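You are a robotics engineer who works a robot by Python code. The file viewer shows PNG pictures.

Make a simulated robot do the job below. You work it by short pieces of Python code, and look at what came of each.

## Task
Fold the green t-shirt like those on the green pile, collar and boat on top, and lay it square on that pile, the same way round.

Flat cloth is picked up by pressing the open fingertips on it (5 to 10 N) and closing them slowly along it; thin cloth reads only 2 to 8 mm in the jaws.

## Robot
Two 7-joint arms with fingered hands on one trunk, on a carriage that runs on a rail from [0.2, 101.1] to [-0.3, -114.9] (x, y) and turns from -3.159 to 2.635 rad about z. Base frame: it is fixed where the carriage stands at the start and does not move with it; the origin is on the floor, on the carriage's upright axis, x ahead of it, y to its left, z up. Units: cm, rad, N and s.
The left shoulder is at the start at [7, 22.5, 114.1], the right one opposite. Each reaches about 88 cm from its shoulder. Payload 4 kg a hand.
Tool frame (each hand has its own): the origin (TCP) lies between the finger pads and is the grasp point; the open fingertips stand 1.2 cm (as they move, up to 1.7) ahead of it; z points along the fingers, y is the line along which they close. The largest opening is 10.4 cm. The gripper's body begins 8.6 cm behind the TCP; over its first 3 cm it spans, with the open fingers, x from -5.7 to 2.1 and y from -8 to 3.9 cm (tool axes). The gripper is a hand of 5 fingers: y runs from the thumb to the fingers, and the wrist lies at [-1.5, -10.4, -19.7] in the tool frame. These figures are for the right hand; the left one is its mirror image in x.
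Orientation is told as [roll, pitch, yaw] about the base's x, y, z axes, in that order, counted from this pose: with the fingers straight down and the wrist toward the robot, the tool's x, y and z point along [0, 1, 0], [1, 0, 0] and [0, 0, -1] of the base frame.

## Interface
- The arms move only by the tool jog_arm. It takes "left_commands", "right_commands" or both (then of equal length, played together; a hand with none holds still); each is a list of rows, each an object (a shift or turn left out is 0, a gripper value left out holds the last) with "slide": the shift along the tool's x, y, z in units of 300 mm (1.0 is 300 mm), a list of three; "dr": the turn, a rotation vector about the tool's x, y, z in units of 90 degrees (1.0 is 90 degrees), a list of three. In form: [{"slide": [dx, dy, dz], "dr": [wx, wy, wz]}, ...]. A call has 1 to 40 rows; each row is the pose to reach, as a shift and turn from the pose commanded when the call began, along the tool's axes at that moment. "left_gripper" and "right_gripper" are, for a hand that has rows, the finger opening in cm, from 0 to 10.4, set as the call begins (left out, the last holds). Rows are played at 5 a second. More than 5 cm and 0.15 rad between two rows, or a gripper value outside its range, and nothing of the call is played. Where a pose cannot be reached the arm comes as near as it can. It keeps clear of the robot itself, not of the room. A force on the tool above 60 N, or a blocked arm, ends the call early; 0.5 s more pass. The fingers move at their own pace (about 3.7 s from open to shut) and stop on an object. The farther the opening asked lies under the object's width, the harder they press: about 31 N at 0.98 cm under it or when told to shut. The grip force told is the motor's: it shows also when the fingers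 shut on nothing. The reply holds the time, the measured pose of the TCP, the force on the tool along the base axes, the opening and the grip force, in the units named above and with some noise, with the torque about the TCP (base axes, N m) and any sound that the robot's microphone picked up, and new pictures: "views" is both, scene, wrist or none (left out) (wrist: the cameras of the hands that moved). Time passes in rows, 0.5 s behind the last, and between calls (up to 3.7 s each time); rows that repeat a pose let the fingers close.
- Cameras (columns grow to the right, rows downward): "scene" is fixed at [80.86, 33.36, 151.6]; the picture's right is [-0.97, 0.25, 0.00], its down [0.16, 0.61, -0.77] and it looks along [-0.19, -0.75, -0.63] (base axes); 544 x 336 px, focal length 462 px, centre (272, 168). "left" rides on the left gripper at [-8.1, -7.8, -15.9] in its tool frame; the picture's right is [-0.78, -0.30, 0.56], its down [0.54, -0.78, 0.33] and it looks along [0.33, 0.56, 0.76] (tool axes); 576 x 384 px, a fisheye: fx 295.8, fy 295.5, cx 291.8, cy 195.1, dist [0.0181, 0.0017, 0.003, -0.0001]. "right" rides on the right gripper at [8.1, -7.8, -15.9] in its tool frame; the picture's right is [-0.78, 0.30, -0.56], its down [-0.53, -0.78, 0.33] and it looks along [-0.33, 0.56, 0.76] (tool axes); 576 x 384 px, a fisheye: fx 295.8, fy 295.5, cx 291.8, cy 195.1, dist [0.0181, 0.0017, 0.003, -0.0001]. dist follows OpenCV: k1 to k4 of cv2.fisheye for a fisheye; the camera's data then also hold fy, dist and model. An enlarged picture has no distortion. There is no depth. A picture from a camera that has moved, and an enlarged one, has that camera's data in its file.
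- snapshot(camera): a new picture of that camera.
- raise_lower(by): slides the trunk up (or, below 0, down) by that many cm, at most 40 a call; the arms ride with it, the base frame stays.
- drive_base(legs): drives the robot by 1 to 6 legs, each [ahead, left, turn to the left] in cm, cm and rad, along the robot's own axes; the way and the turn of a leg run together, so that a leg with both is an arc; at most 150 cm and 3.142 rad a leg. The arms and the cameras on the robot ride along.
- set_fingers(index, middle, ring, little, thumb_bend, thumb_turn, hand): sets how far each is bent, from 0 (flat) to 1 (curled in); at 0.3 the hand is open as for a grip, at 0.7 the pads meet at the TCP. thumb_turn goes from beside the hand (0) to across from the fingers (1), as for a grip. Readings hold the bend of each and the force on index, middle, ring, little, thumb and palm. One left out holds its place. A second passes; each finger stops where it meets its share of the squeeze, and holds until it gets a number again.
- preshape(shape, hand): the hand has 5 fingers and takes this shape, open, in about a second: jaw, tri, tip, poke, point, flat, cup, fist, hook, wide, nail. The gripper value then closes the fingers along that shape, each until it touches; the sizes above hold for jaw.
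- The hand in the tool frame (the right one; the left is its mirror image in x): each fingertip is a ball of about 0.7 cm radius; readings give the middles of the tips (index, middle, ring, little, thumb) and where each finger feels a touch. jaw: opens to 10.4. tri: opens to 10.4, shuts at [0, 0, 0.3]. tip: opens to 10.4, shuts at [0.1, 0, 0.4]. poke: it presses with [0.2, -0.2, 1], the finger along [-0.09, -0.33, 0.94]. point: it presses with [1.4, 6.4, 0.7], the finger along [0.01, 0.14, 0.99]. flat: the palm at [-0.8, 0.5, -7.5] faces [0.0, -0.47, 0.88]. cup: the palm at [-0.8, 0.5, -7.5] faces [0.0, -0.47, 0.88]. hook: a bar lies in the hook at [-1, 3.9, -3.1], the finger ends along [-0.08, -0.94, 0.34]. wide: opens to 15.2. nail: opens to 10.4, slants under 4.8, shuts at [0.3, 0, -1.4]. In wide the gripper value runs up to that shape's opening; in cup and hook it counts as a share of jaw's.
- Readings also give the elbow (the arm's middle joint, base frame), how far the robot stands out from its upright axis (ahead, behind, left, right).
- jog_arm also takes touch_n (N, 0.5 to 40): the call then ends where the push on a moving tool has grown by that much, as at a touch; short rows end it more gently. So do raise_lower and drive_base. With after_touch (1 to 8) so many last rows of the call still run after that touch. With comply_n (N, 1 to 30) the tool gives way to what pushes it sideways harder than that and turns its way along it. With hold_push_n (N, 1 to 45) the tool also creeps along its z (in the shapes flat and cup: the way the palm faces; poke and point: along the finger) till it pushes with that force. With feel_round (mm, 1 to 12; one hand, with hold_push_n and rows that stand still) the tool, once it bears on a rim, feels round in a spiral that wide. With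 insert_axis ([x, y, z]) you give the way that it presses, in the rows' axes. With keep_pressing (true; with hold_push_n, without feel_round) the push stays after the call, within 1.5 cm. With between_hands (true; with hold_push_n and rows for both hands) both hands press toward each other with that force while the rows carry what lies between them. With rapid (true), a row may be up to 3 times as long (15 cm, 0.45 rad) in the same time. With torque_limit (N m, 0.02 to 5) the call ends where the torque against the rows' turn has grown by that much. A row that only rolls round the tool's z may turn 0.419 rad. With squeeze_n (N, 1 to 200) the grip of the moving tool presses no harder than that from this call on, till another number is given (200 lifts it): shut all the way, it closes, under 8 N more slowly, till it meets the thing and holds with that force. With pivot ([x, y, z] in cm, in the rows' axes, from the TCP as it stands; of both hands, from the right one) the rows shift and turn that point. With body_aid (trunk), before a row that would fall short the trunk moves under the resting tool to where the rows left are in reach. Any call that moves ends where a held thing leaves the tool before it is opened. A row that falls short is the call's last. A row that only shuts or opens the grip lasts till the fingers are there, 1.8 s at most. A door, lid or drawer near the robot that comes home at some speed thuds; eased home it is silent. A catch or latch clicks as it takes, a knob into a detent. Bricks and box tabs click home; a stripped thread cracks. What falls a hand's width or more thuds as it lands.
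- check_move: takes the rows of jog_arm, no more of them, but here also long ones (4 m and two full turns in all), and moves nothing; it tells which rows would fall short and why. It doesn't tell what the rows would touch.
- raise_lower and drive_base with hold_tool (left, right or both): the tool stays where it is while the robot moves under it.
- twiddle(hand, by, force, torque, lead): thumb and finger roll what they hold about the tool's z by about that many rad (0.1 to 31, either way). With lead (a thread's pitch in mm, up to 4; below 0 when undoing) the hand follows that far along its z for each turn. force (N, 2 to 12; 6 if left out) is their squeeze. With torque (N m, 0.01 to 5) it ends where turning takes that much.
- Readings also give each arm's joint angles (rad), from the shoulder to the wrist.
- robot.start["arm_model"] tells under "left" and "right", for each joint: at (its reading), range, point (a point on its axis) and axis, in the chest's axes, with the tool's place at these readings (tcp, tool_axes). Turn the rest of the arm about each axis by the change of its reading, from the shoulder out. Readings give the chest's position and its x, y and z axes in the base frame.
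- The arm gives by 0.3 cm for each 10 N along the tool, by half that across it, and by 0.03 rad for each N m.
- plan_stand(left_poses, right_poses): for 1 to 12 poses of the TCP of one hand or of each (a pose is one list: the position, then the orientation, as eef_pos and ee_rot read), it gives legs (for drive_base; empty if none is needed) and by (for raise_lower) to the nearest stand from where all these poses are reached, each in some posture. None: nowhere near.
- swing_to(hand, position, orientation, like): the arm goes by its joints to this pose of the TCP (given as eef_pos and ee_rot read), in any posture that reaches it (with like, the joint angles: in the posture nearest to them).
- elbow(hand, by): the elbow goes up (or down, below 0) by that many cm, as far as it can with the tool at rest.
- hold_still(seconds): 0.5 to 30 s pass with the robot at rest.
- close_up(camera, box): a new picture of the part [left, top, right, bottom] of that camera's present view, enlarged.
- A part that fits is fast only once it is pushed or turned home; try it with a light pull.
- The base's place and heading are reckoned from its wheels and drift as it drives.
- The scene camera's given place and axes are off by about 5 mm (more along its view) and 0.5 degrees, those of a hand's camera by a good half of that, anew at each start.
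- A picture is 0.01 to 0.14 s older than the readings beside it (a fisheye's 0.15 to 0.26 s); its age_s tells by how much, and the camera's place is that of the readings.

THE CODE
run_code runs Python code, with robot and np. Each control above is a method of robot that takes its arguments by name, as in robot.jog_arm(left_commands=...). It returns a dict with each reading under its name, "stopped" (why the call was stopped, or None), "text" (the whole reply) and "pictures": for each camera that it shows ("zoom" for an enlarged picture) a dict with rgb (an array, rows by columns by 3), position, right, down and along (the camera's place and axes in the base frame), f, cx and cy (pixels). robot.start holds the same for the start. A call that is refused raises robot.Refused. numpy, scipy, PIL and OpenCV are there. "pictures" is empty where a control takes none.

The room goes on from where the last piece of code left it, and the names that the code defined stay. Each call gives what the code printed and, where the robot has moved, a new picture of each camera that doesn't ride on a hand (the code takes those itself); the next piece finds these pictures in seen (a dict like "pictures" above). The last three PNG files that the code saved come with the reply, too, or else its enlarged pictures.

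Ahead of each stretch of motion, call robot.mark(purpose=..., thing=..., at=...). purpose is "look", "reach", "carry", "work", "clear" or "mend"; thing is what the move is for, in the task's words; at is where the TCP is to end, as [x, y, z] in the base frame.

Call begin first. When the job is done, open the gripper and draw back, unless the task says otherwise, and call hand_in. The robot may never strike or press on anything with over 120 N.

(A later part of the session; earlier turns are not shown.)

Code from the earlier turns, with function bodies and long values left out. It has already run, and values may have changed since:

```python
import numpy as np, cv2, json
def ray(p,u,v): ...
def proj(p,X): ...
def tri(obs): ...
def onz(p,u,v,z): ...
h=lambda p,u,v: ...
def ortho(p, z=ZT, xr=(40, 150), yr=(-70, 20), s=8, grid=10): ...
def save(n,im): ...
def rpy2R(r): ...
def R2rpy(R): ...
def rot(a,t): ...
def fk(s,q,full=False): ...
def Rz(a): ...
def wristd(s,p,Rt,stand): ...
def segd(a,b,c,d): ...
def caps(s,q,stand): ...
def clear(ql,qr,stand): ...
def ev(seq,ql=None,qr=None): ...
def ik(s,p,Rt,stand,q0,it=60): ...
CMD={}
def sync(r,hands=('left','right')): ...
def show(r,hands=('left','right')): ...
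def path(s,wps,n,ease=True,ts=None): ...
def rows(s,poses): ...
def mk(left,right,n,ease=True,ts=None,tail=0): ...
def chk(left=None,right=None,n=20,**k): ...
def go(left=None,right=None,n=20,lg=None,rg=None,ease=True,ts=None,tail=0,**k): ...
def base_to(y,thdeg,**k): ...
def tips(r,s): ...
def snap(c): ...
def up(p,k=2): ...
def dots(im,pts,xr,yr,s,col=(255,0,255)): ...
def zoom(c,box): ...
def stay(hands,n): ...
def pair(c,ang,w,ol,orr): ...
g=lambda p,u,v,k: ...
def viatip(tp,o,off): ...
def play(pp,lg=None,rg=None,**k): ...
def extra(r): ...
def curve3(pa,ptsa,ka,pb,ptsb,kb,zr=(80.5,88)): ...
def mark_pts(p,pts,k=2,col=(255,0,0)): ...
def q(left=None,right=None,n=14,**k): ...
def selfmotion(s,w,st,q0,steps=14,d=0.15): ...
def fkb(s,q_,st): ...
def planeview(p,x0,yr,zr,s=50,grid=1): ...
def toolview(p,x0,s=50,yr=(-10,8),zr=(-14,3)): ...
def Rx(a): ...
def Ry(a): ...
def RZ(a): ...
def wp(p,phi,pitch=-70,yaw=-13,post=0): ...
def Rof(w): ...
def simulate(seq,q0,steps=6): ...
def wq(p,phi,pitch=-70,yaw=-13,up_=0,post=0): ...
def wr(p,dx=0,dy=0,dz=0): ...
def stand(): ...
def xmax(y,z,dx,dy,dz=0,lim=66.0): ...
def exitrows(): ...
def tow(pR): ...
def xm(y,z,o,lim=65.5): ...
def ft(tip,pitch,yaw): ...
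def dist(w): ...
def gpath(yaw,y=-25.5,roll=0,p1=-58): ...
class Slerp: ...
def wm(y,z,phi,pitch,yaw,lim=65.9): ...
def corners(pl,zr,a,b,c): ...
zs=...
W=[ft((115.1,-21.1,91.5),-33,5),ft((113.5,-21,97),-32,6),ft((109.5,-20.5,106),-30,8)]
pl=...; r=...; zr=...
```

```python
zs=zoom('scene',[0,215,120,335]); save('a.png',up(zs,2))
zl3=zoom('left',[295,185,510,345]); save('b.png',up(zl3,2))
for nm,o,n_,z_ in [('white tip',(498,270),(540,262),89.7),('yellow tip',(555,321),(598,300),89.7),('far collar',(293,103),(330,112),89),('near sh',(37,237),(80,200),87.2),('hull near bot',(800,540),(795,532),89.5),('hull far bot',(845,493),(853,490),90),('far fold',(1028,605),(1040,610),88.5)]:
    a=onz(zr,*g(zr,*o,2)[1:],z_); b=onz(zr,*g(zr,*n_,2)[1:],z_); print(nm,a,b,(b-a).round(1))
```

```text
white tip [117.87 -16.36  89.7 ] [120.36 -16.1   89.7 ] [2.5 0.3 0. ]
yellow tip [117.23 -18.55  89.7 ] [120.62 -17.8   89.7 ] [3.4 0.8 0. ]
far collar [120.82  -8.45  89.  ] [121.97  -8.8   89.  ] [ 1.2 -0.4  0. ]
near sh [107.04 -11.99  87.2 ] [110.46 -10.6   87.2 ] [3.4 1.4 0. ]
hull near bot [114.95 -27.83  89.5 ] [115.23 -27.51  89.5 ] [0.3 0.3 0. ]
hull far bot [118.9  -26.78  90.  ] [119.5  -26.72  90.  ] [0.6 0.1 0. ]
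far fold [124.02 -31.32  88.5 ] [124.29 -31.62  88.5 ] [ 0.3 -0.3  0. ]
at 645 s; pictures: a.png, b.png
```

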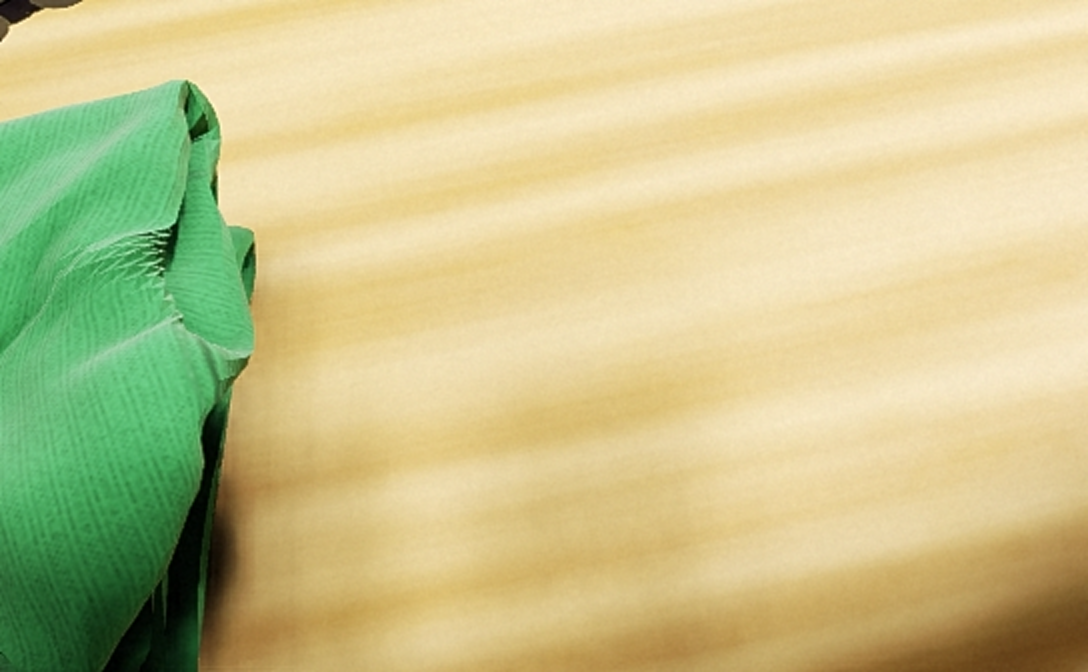

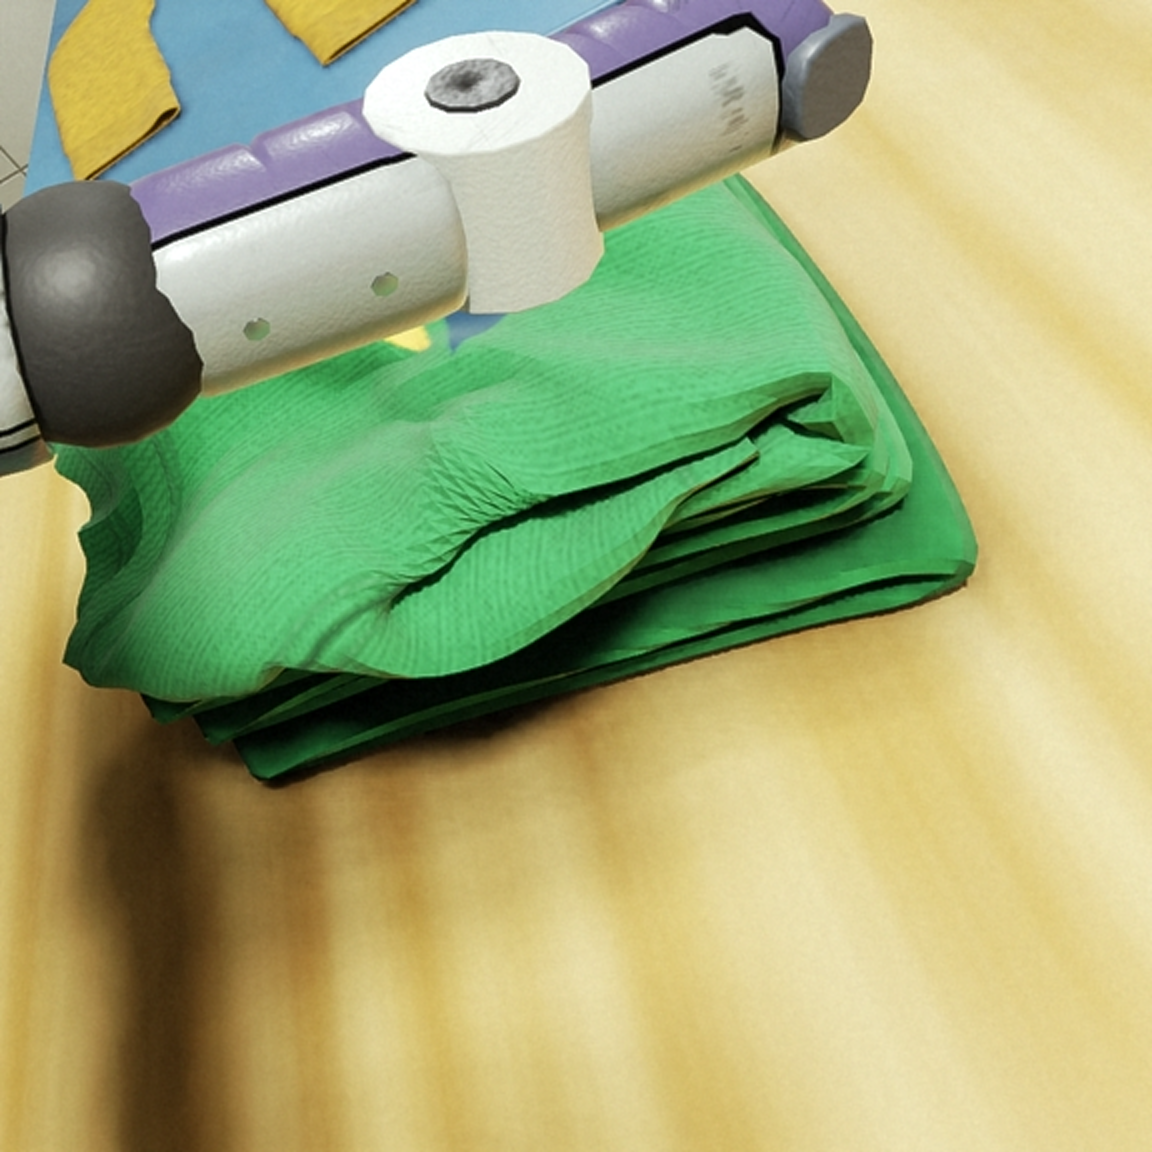

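```python
robot.mark(purpose='clear',thing='green t-shirt',at=[102.9,-22.5,114.7])
r=robot.raise_lower(by=13); sync(r); show(r)
pl=snap('left'); save('a.png',up(pl,2))
save('b.png',ortho(pl,88.5,(98,135),(-42,-2),22,5))
```

```text
t 647.3 stopped None base [-0.21, -30.0, -1.223] chest [-0.08, -30.03, 108.15]
  left [102.96, -22.44, 114.57] [  0.3 -29.6   8. ] F [-0.8, 1.5, -0.7] w 13.79 g 0.0 ff [0.0, 0.0, 0.1, 0.1, 0.0, 0.0] el [53.0, -31.2, 125.0]
  right [22.81, -71.37, 142.96] [ -5.9 -41.8   6. ] F [0.7, 0.1, -0.9] w 1.15 g 0.0 ff [0.0, 0.0, 0.0, 0.1, 0.1, 0.0] el [-22.0, -54.2, 140.6]
at 647 s; pictures: scene, a.png, b.png
```

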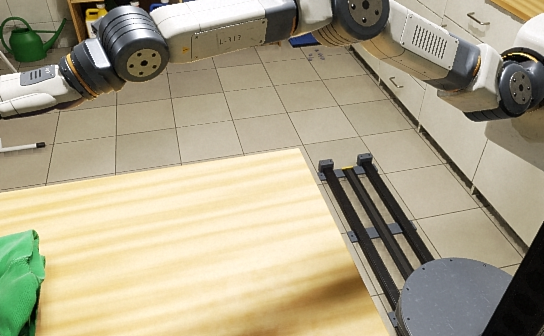

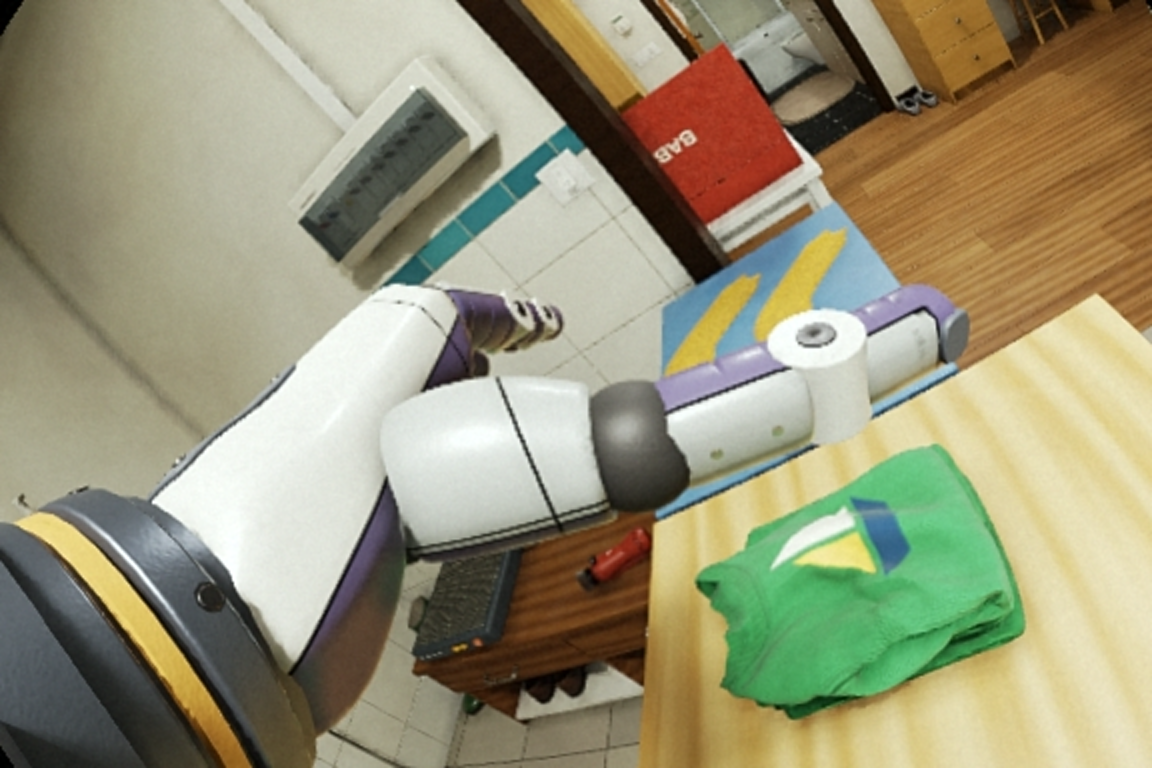

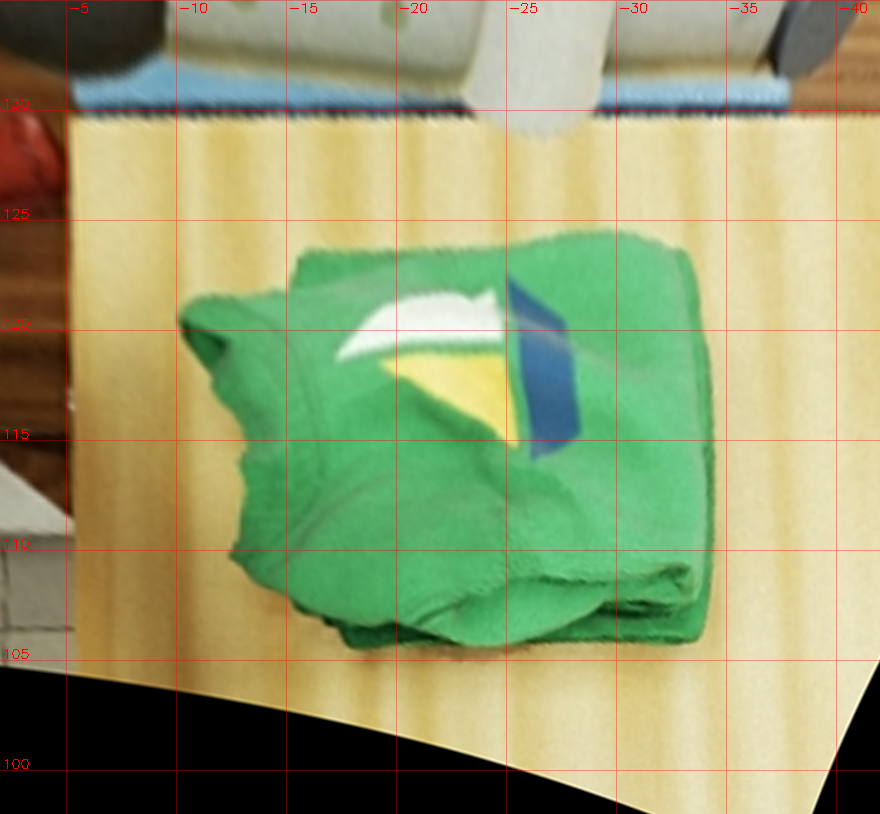

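```python
zl4=zoom('left',[335,205,525,375]); save('a.png',up(zl4,2))
save('b.png',ortho(zl4,88.3,(102,130),(-38,-6),34,2))
pr=snap('right'); uv=proj(pr,np.array([[116,-23,87.]]))[0]; print(uv)
zr4=zoom('right',[int(uv[0]-32),int(uv[1]-26),int(uv[0]+32),int(uv[1]+26)]); save('c.png',up(zr4,2))
print(zl4['position'],zr4['position'])
```

```text
[ 83.70228308 155.02307787]
[ 89.54 -32.59 124.64] [  6.04 -63.34 148.92]
at 647 s; pictures: a.png, b.png, c.png
```

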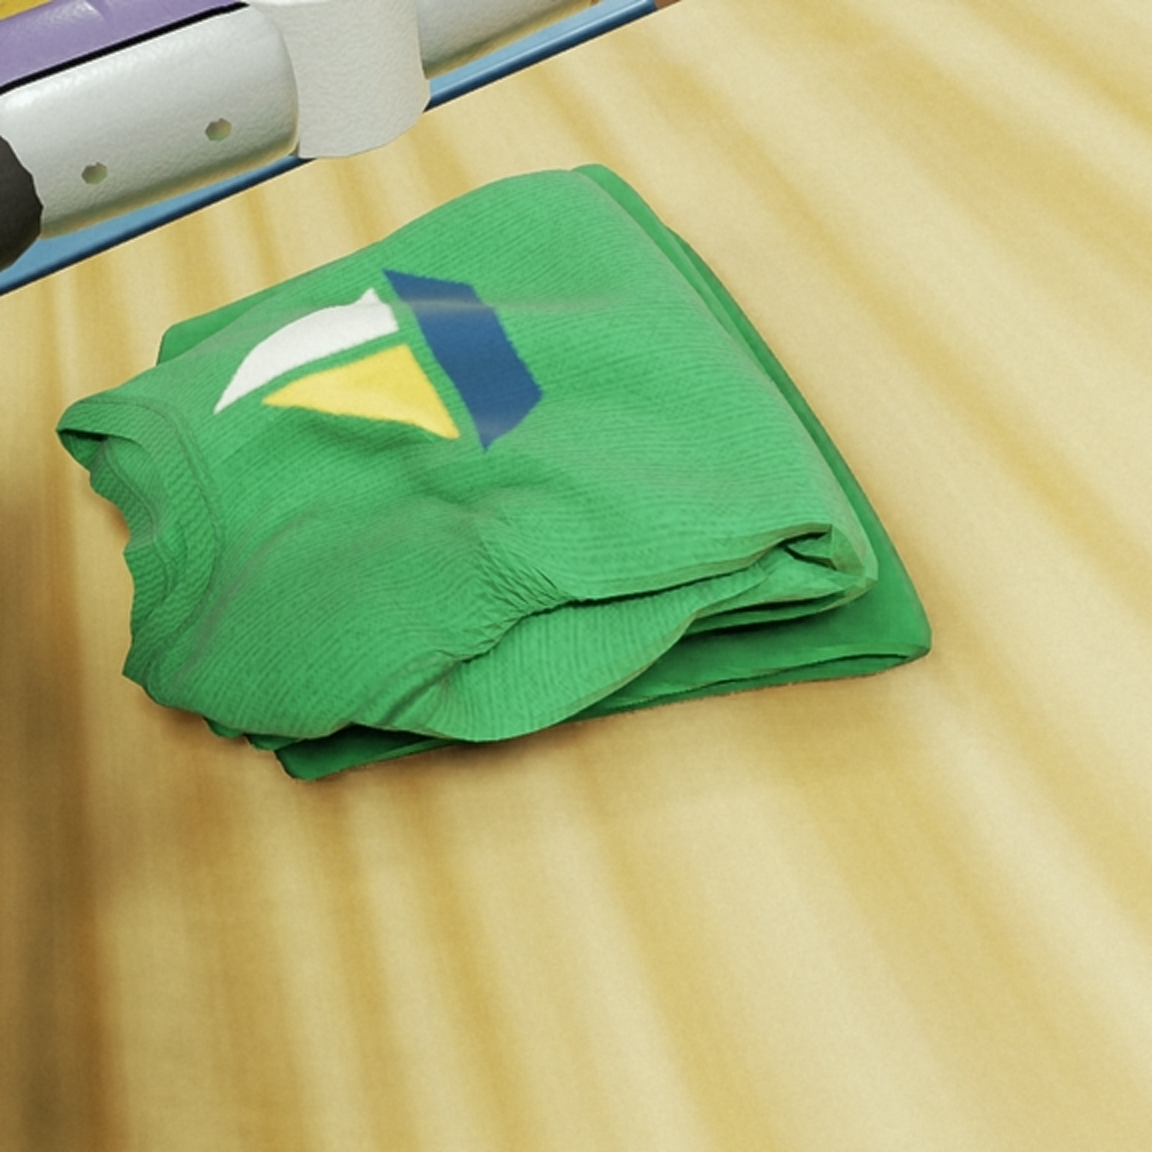

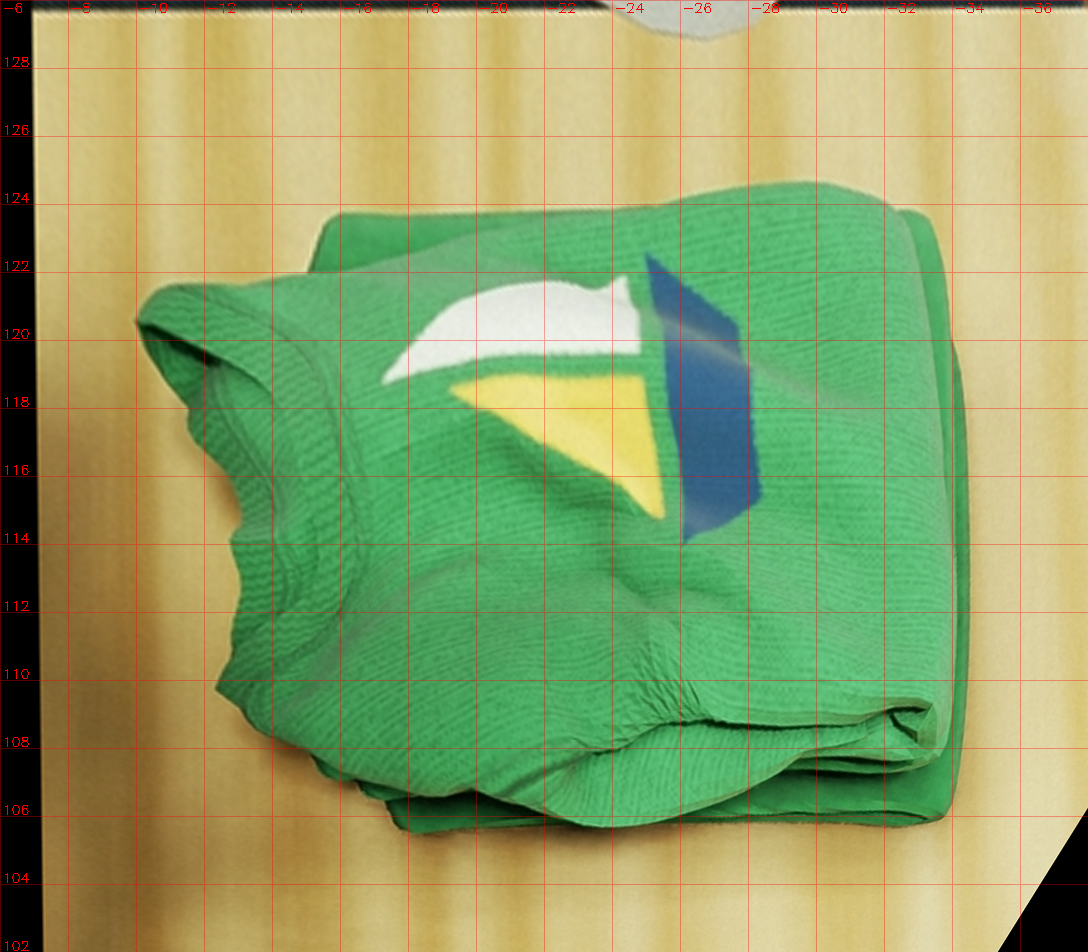

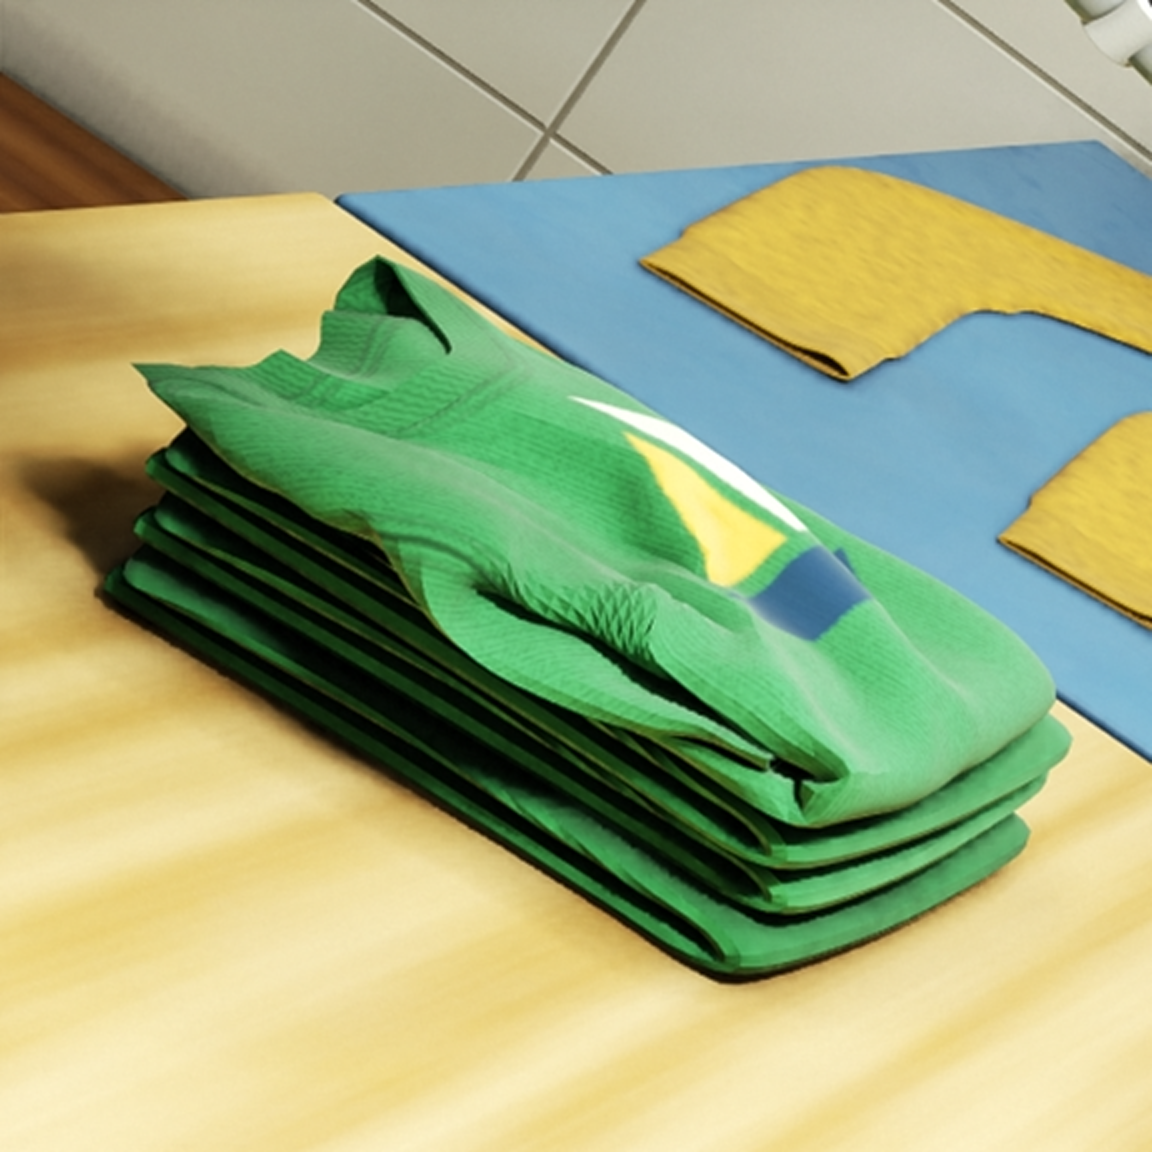

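```python
K={'pile bottom near fold':((975,565),(930,650),(738,975)),
'near shoulder':((64,661),(123,673),(132,364)),
'yellow near':((430,345),(458,435),(722,587)),
'near fold top':((832,373),(830,525),(850,775)),
'collar notch':((78,533),(124,552),(281,351)),
'pile bottom near collar':((265,780),(305,778),(103,592)),
'cuff corner':((757,455),(768,575),(772,765))}
Xs=[];UV=[]
for k_,(a,b,c) in K.items():
    X,res=tri([g(zl3,*a,2),g(zl4,*b,2)]); uvp=proj(zr4,X[None])[0]; uo=np.array(g(zr4,*c,2)[1:])
    print(k_,X,res,(uo-uvp).round(1)); Xs.append(X);UV.append(uo-uvp)
dUV=np.median(UV,0); print(dUV, zr4['f'])
def gr(u,v): 
    p_,a,b=g(zr4,u,v,2); return (p_,a-dUV[0],b-dUV[1])
for k_,a,c in [('white tip',(215,412),(569,398)),('yellow tip',(262,403),(623,431)),('yellow mast',(409,345),(786,540)),('white mast',(396,330),(806,530)),('hull far top',(384,269),(843,548)),('hull far bot',(470,286),(868,597)),('hull near bot',(541,395),(815,640)),('far collar',(57,431),(380,257)),('neck dip',(105,437),(450,352)),('far fold',(585,172),(1055,690)),('pile top far fold',(603,168),(1068,738))]:
    print(k_,*tri([g(zl4,*a,2),gr(*c)]))
```

```text
pile bottom near fold [109.09 -33.95  81.42] [0.03, 0.03] [-7.1 -8. ]
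near shoulder [110.61 -11.44  86.69] [0.05, 0.05] [ -9.6 -16.8]
yellow near [113.91 -25.71  89.6 ] [0.04, 0.04] [ -4.4 -12.6]
near fold top [108.64 -33.34  89.51] [0.01, 0.01] [ -4.6 -12.5]
collar notch [114.6  -12.32  87.53] [0.08, 0.08] [ -7.3 -15.3]
pile bottom near collar [108.31 -15.48  81.86] [0.12, 0.12] [-23.1 -12.1]
cuff corner [108.52 -31.44  88.07] [0.09, 0.09] [ -1.4 -15.7]
[ -7.13673415 -12.58594031] 1500.9
white tip [116.83 -18.29  90.72] [0.02, 0.02]
yellow tip [116.21 -20.26  91.14] [0.0, 0.0]
yellow mast [116.74 -25.54  90.88] [0.01, 0.01]
white mast [117.21 -25.53  91.31] [0.16, 0.16]
hull far top [121.72 -25.31  89.22] [0.07, 0.07]
hull far bot [119.26 -27.74  89.56] [0.1, 0.1]
hull near bot [114.43 -28.56  89.65] [0.09, 0.09]
far collar [119.11 -10.98  89.91] [0.07, 0.07]
neck dip [119.03 -13.29  88.67] [0.65, 0.65]
far fold [123.36 -32.78  88.44] [0.03, 0.03]
pile top far fold [125.6  -33.43  85.93] [0.07, 0.07]
at 647 s; pictures: none, as the robot has not moved
```

```python
robot.mark(purpose='reach',thing='green t-shirt',at=[107.5,-24.5,88.0])
r=robot.raise_lower(by=-13); sync(r); keep=CMD['left']
r=robot.set_fingers(hand='left',index=.10,middle=.08,ring=.10,little=.07); sync(r); CMD['left']=keep; show(r,['left'])
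FT=np.array(r['left_fingertips']); print(FT)
MT=FT[1].copy()
for tip,pitch,yaw in [((114.6,-22.8,93.5),-30,5),((115.2,-22.8,91.3),-32,5),((116.1,-22.8,88.0),-32,4),((116.1,-22.8,88.0),-34,4),((116.1,-22.8,88.0),-36,4)]:
    w=ft(tip,pitch,yaw); print(np.round(w,2),round(wristd('left',np.array(w[:3]),Rof(w),stand()),2)); print((np.array(w[:3])+np.vstack([FT,[0.8,0.5,-7.5]])@Rof(w).T).round(1).tolist())
```

```text
t 650.7 stopped None base [-0.21, -30.0, -1.223] chest [-0.11, -30.01, 95.15]
  left [102.93, -22.5, 101.72] [  0.3 -29.6   8. ] F [-0.8, 1.5, -0.6] w 14.31 g 0.1 ff [0.0, 0.0, 0.1, 0.0, 0.0, 0.0] el [53.0, -31.2, 112.0]
[[ -0.99   8.59  -1.24]
 [  1.18   9.44  -1.  ]
 [  3.13   8.54  -1.33]
 [  5.08   7.33  -3.17]
 [-10.23  -3.31  -5.77]]
[107.06 -24.64  87.91   0.   -30.     5.  ] 64.9
[[113.9, -25.0, 93.3], [114.6, -22.8, 93.5], [113.5, -20.9, 93.3], [111.4, -19.2, 94.3], [102.2, -35.3, 91.3], [103.7, -24.1, 94.7]]
[107.86 -24.63  85.45   0.   -32.     5.  ] 65.15
[[114.5, -25.0, 91.1], [115.2, -22.8, 91.3], [114.1, -20.9, 91.1], [111.9, -19.2, 92.0], [102.9, -35.3, 88.6], [104.2, -24.1, 92.1]]
[108.72 -24.5   82.15   0.   -32.     4.  ] 66.05
[[115.4, -25.0, 87.8], [116.1, -22.8, 88.0], [115.0, -20.9, 87.8], [112.9, -19.1, 88.7], [103.6, -35.1, 85.3], [105.1, -23.9, 88.8]]
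[108.93 -24.48  81.89   0.   -34.     4.  ] 65.91
[[115.4, -25.0, 87.7], [116.1, -22.8, 88.0], [115.0, -20.9, 87.8], [112.9, -19.1, 88.6], [103.7, -35.1, 84.8], [105.1, -23.9, 88.4]]
[109.15 -24.47  81.64   0.   -36.     4.  ] 65.82
[[115.4, -25.0, 87.7], [116.1, -22.8, 88.0], [115.0, -20.9, 87.7], [112.9, -19.1, 88.5], [103.8, -35.1, 84.4], [105.1, -24.0, 88.0]]
at 651 s; pictures: scene
```

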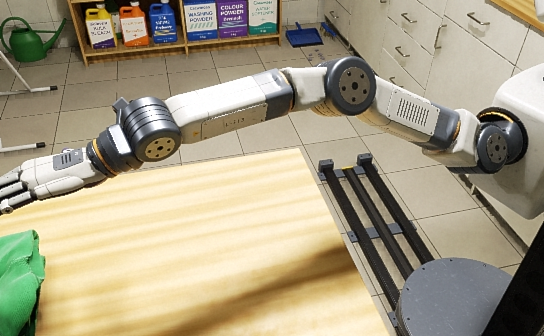

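```python
W1=[ft((114.5,-22.8,93.2),-32,5)]
W2=[ft((115.1,-22.8,91.2),-33,4.5),ft((115.8,-22.8,89.2),-34,4),ft((116.1,-22.8,87.9),-34,4)]
if q(left=W1+W2,n=24):
    robot.mark(purpose='reach',thing='green t-shirt',at=W1[-1][:3])
    r=go(left=W1,n=13)
    robot.mark(purpose='work',thing='green t-shirt',at=W2[-1][:3])
    r=go(left=W2,n=12,touch_n=4.5)
    print(tips(r,'left').round(2))
    pl=snap('left'); save('a.png',up(pl,2))
    zr=zoom('right',[66,115,130,162]); save('b.png',up(zr,2))
```

```text
['every row is in reach']
t 653.8 stopped None base [-0.21, -30.0, -1.223] chest [-0.11, -30.01, 95.15]
  left [107.2, -24.7, 87.23] [ -0.5 -32.1   5.1] F [-0.6, 1.6, -0.7] w 14.24 g 0.0 ff [0.0, 0.1, 0.0, 0.0, 0.0, 0.0] el [56.5, -29.6, 103.3]
  >> left joints allow a turn about the tool's z of: [0.349, 0.0]
t 657.0 stopped None base [-0.21, -30.0, -1.225] chest [-0.15, -30.01, 95.16]
  left [108.97, -24.57, 81.84] [ -0.5 -34.1   4.2] F [-1.7, 0.8, 1.8] w 14.31 g 0.0 ff [0.0, 0.1, 0.0, 0.0, 0.0, 0.0] el [57.5, -27.6, 95.0]
  >> left joints allow a turn about the tool's z of: [0.0, 0.0]
[[115.45 -25.1   87.91]
 [116.25 -22.97  88.  ]
 [115.17 -20.96  87.85]
 [112.91 -19.16  88.54]
 [103.7  -35.16  84.84]]
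at 658 s; pictures: scene, a.png, b.png
```

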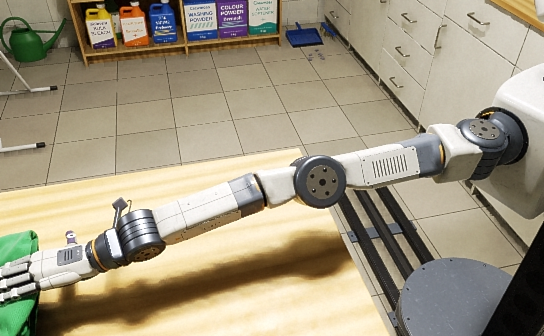

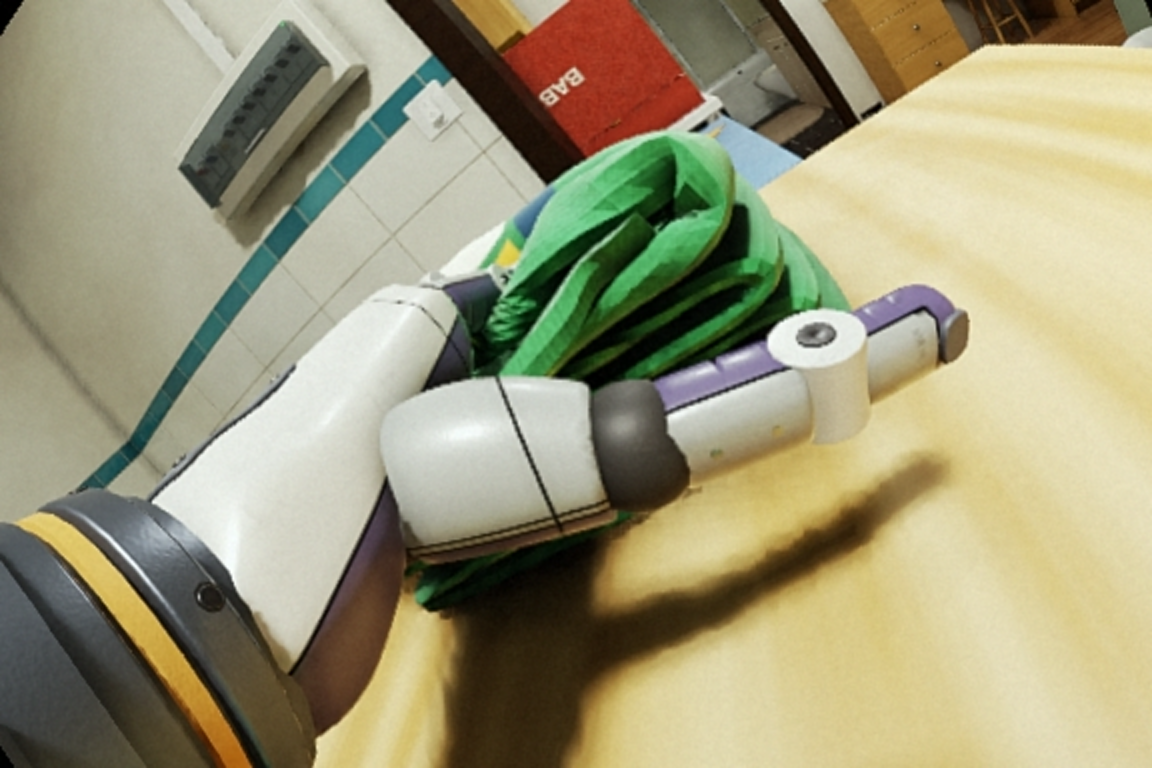

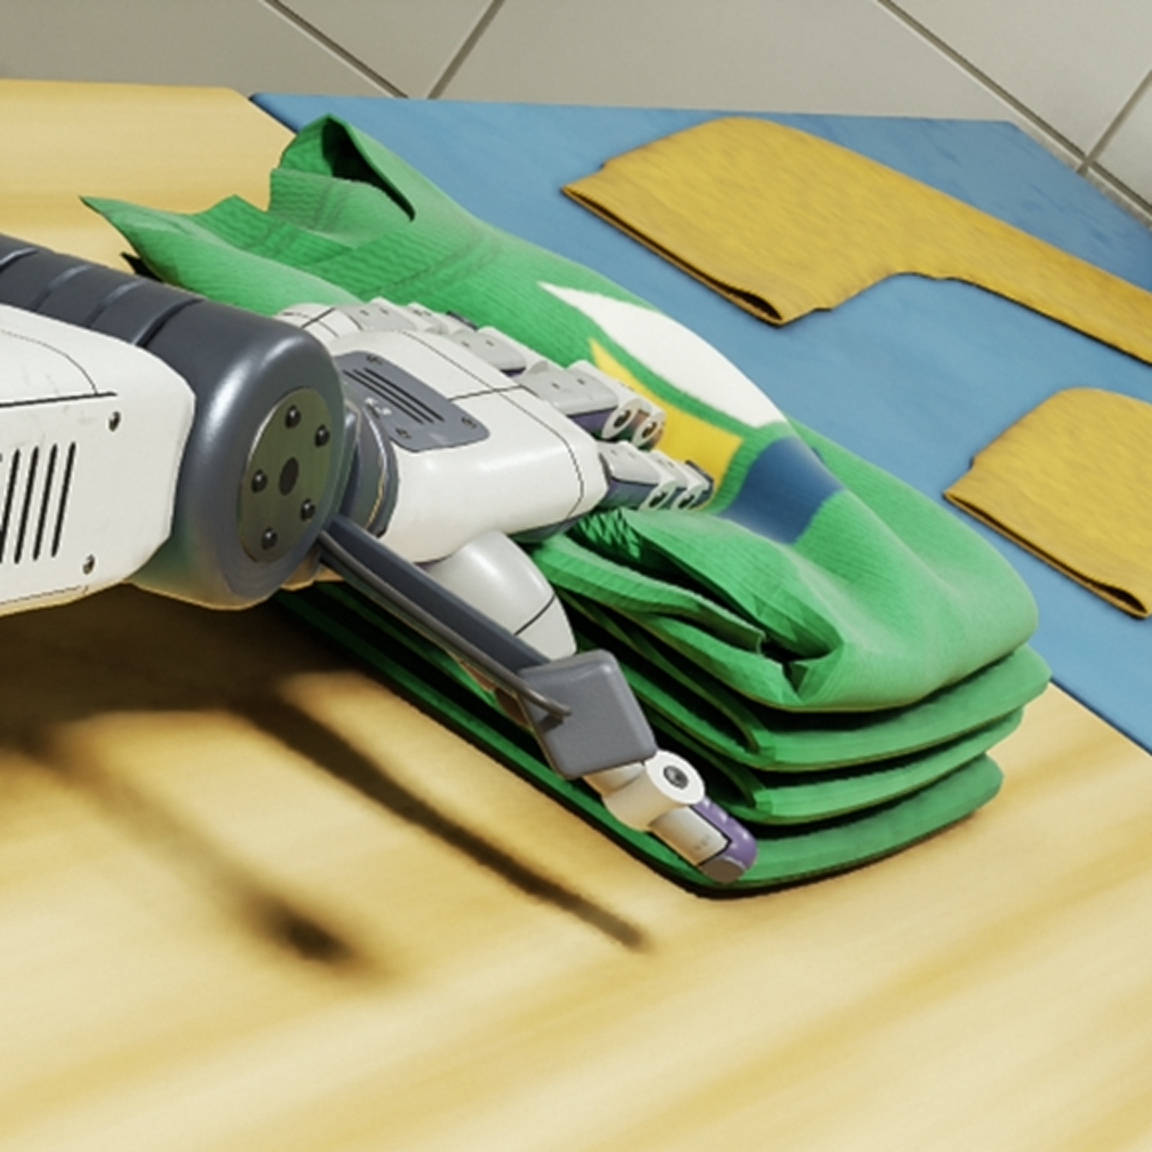

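```python
W=[ft((115.7,-22.8,91.5),-34,4),ft((114,-22.5,97),-33,5),ft((110,-21,106),-31,7)]
for w in W: print(np.round(w,1),wristd('left',np.array(w[:3]),Rof(w),stand()))
if q(left=W,n=16):
    robot.mark(purpose='clear',thing='green t-shirt',at=W[-1][:3])
    r=go(left=W,n=16)
    zl5=zoom('left',[295,185,510,345]); save('a.png',up(zl5,2))
    zr5=zoom('right',[66,115,130,162]); save('b.png',up(zr5,2))
    zs5=zoom('scene',[0,215,120,335]); save('c.png',up(zs5,2))
```

```text
[108.5 -24.5  85.4   0.  -34.    4. ] 65.46368403767909
[106.8 -24.3  91.    0.  -33.    5. ] 64.21631945849897
[102.6 -23.1 100.3   0.  -31.    7. ] 62.452539648117195
    ['every row is in reach']
t 663.6 stopped None base [-0.21, -30.0, -1.223] chest [-0.11, -30.03, 95.27]
  left [102.64, -23.11, 100.15] [ -0.2 -30.8   7. ] F [-0.8, 1.5, -0.8] w 14.28 g 0.1 ff [0.0, 0.0, 0.0, 0.0, 0.0, 0.1] el [52.8, -32.9, 112.1]
  >> left joints allow a turn about the tool's z of: [0.698, -0.873]
at 664 s; pictures: scene, a.png, b.png, c.png
```

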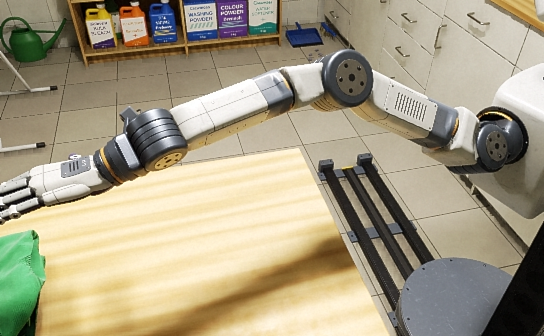

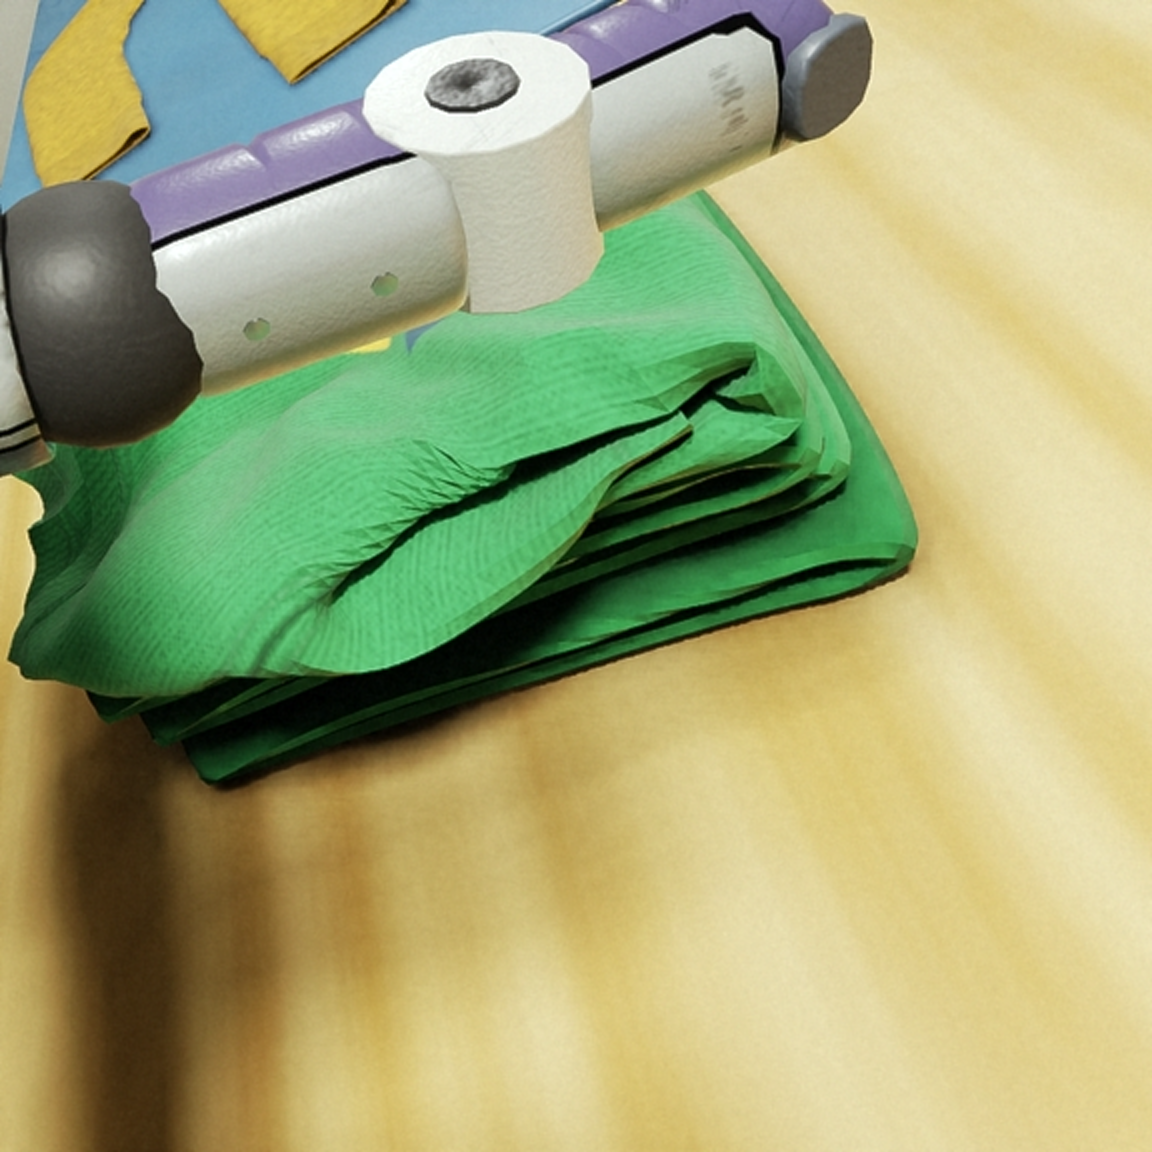

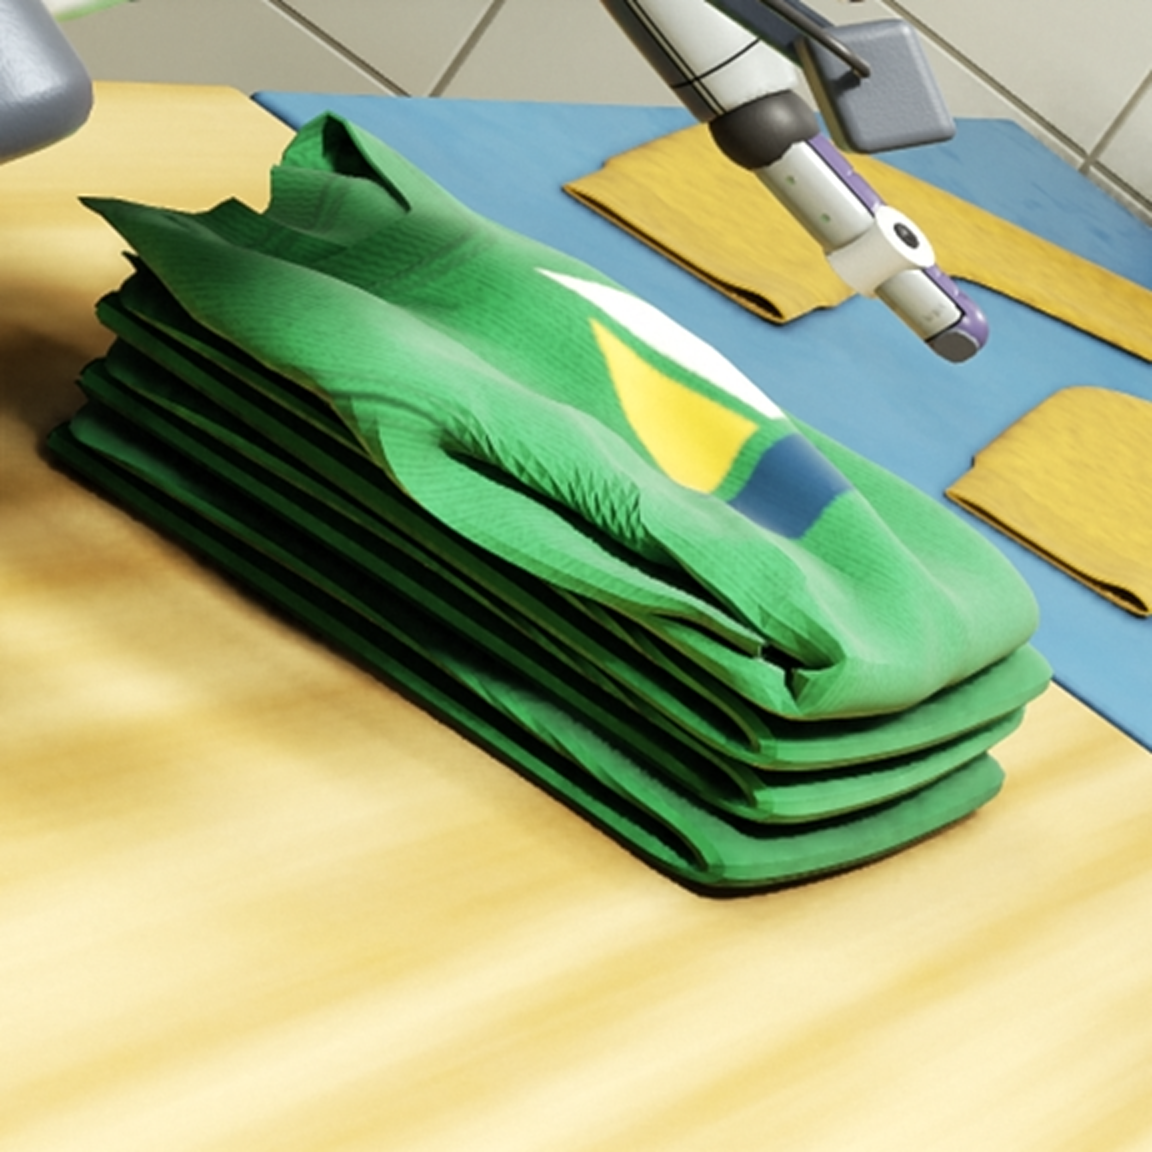

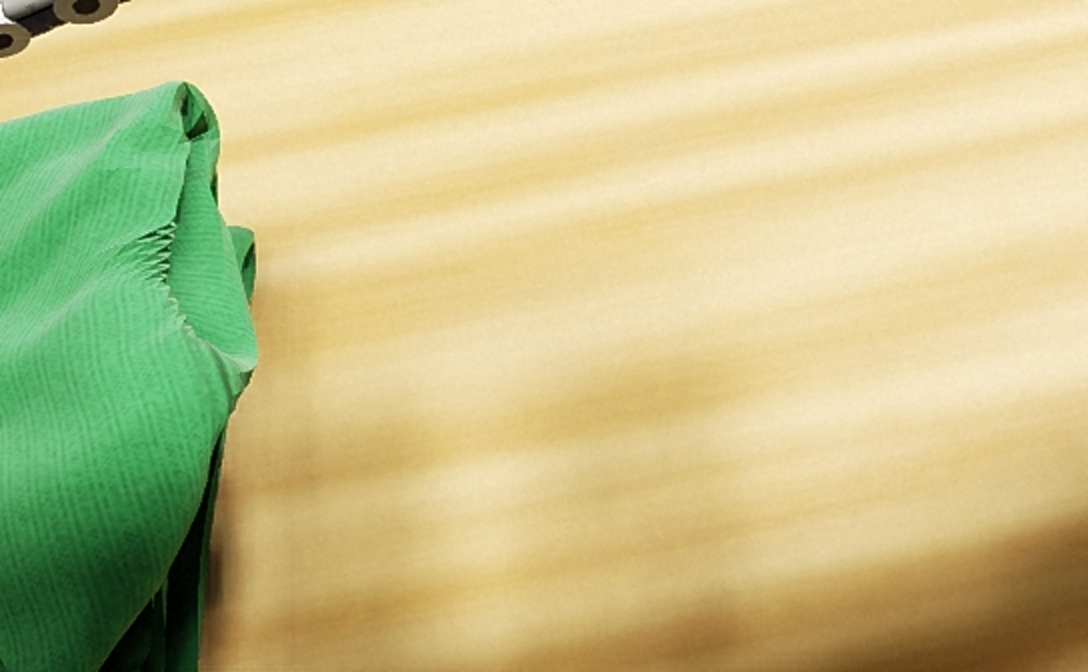

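```python
robot.mark(purpose='clear',thing='green t-shirt',at=[102.6,-23.1,116.1])
r=robot.raise_lower(by=16); sync(r); show(r)
pl=snap('left'); uv=proj(pl,np.array([[116,-23,87.]]))[0]; print(uv)
zl6=zoom('left',[int(uv[0]-92),int(uv[1]-85),int(uv[0]+92),int(min(383,uv[1]+85))]); save('a.png',up(zl6,2))
save('b.png',ortho(zl6,88.3,(102,130),(-38,-6),34,2))
pr=snap('right'); uv=proj(pr,np.array([[116,-23,87.]]))[0]
zr6=zoom('right',[int(uv[0]-32),int(uv[1]-26),int(uv[0]+32),int(uv[1]+26)]); save('c.png',up(zr6,2))
print(zl6['position'],zr6['position'])
```

```text
t 666.1 stopped None base [-0.21, -30.0, -1.223] chest [-0.07, -30.03, 111.24]
  left [102.68, -23.07, 116.01] [ -0.2 -30.8   7. ] F [-1.2, 1.5, -0.6] w 14.28 g 0.0 ff [0.0, 0.1, 0.2, 0.0, 0.0, 0.1] el [52.7, -32.7, 128.3]
  right [22.84, -71.36, 145.91] [ -5.8 -41.8   5.9] F [0.7, 0.5, -0.8] w 1.15 g 0.1 ff [0.1, 0.1, 0.0, 0.0, 0.0, 0.0] el [-22.1, -54.2, 143.6]
[422.29812227 299.22327836]
[ 88.83 -32.87 125.81] [  6.07 -63.33 151.88]
at 666 s; pictures: scene, a.png, b.png, c.png
```

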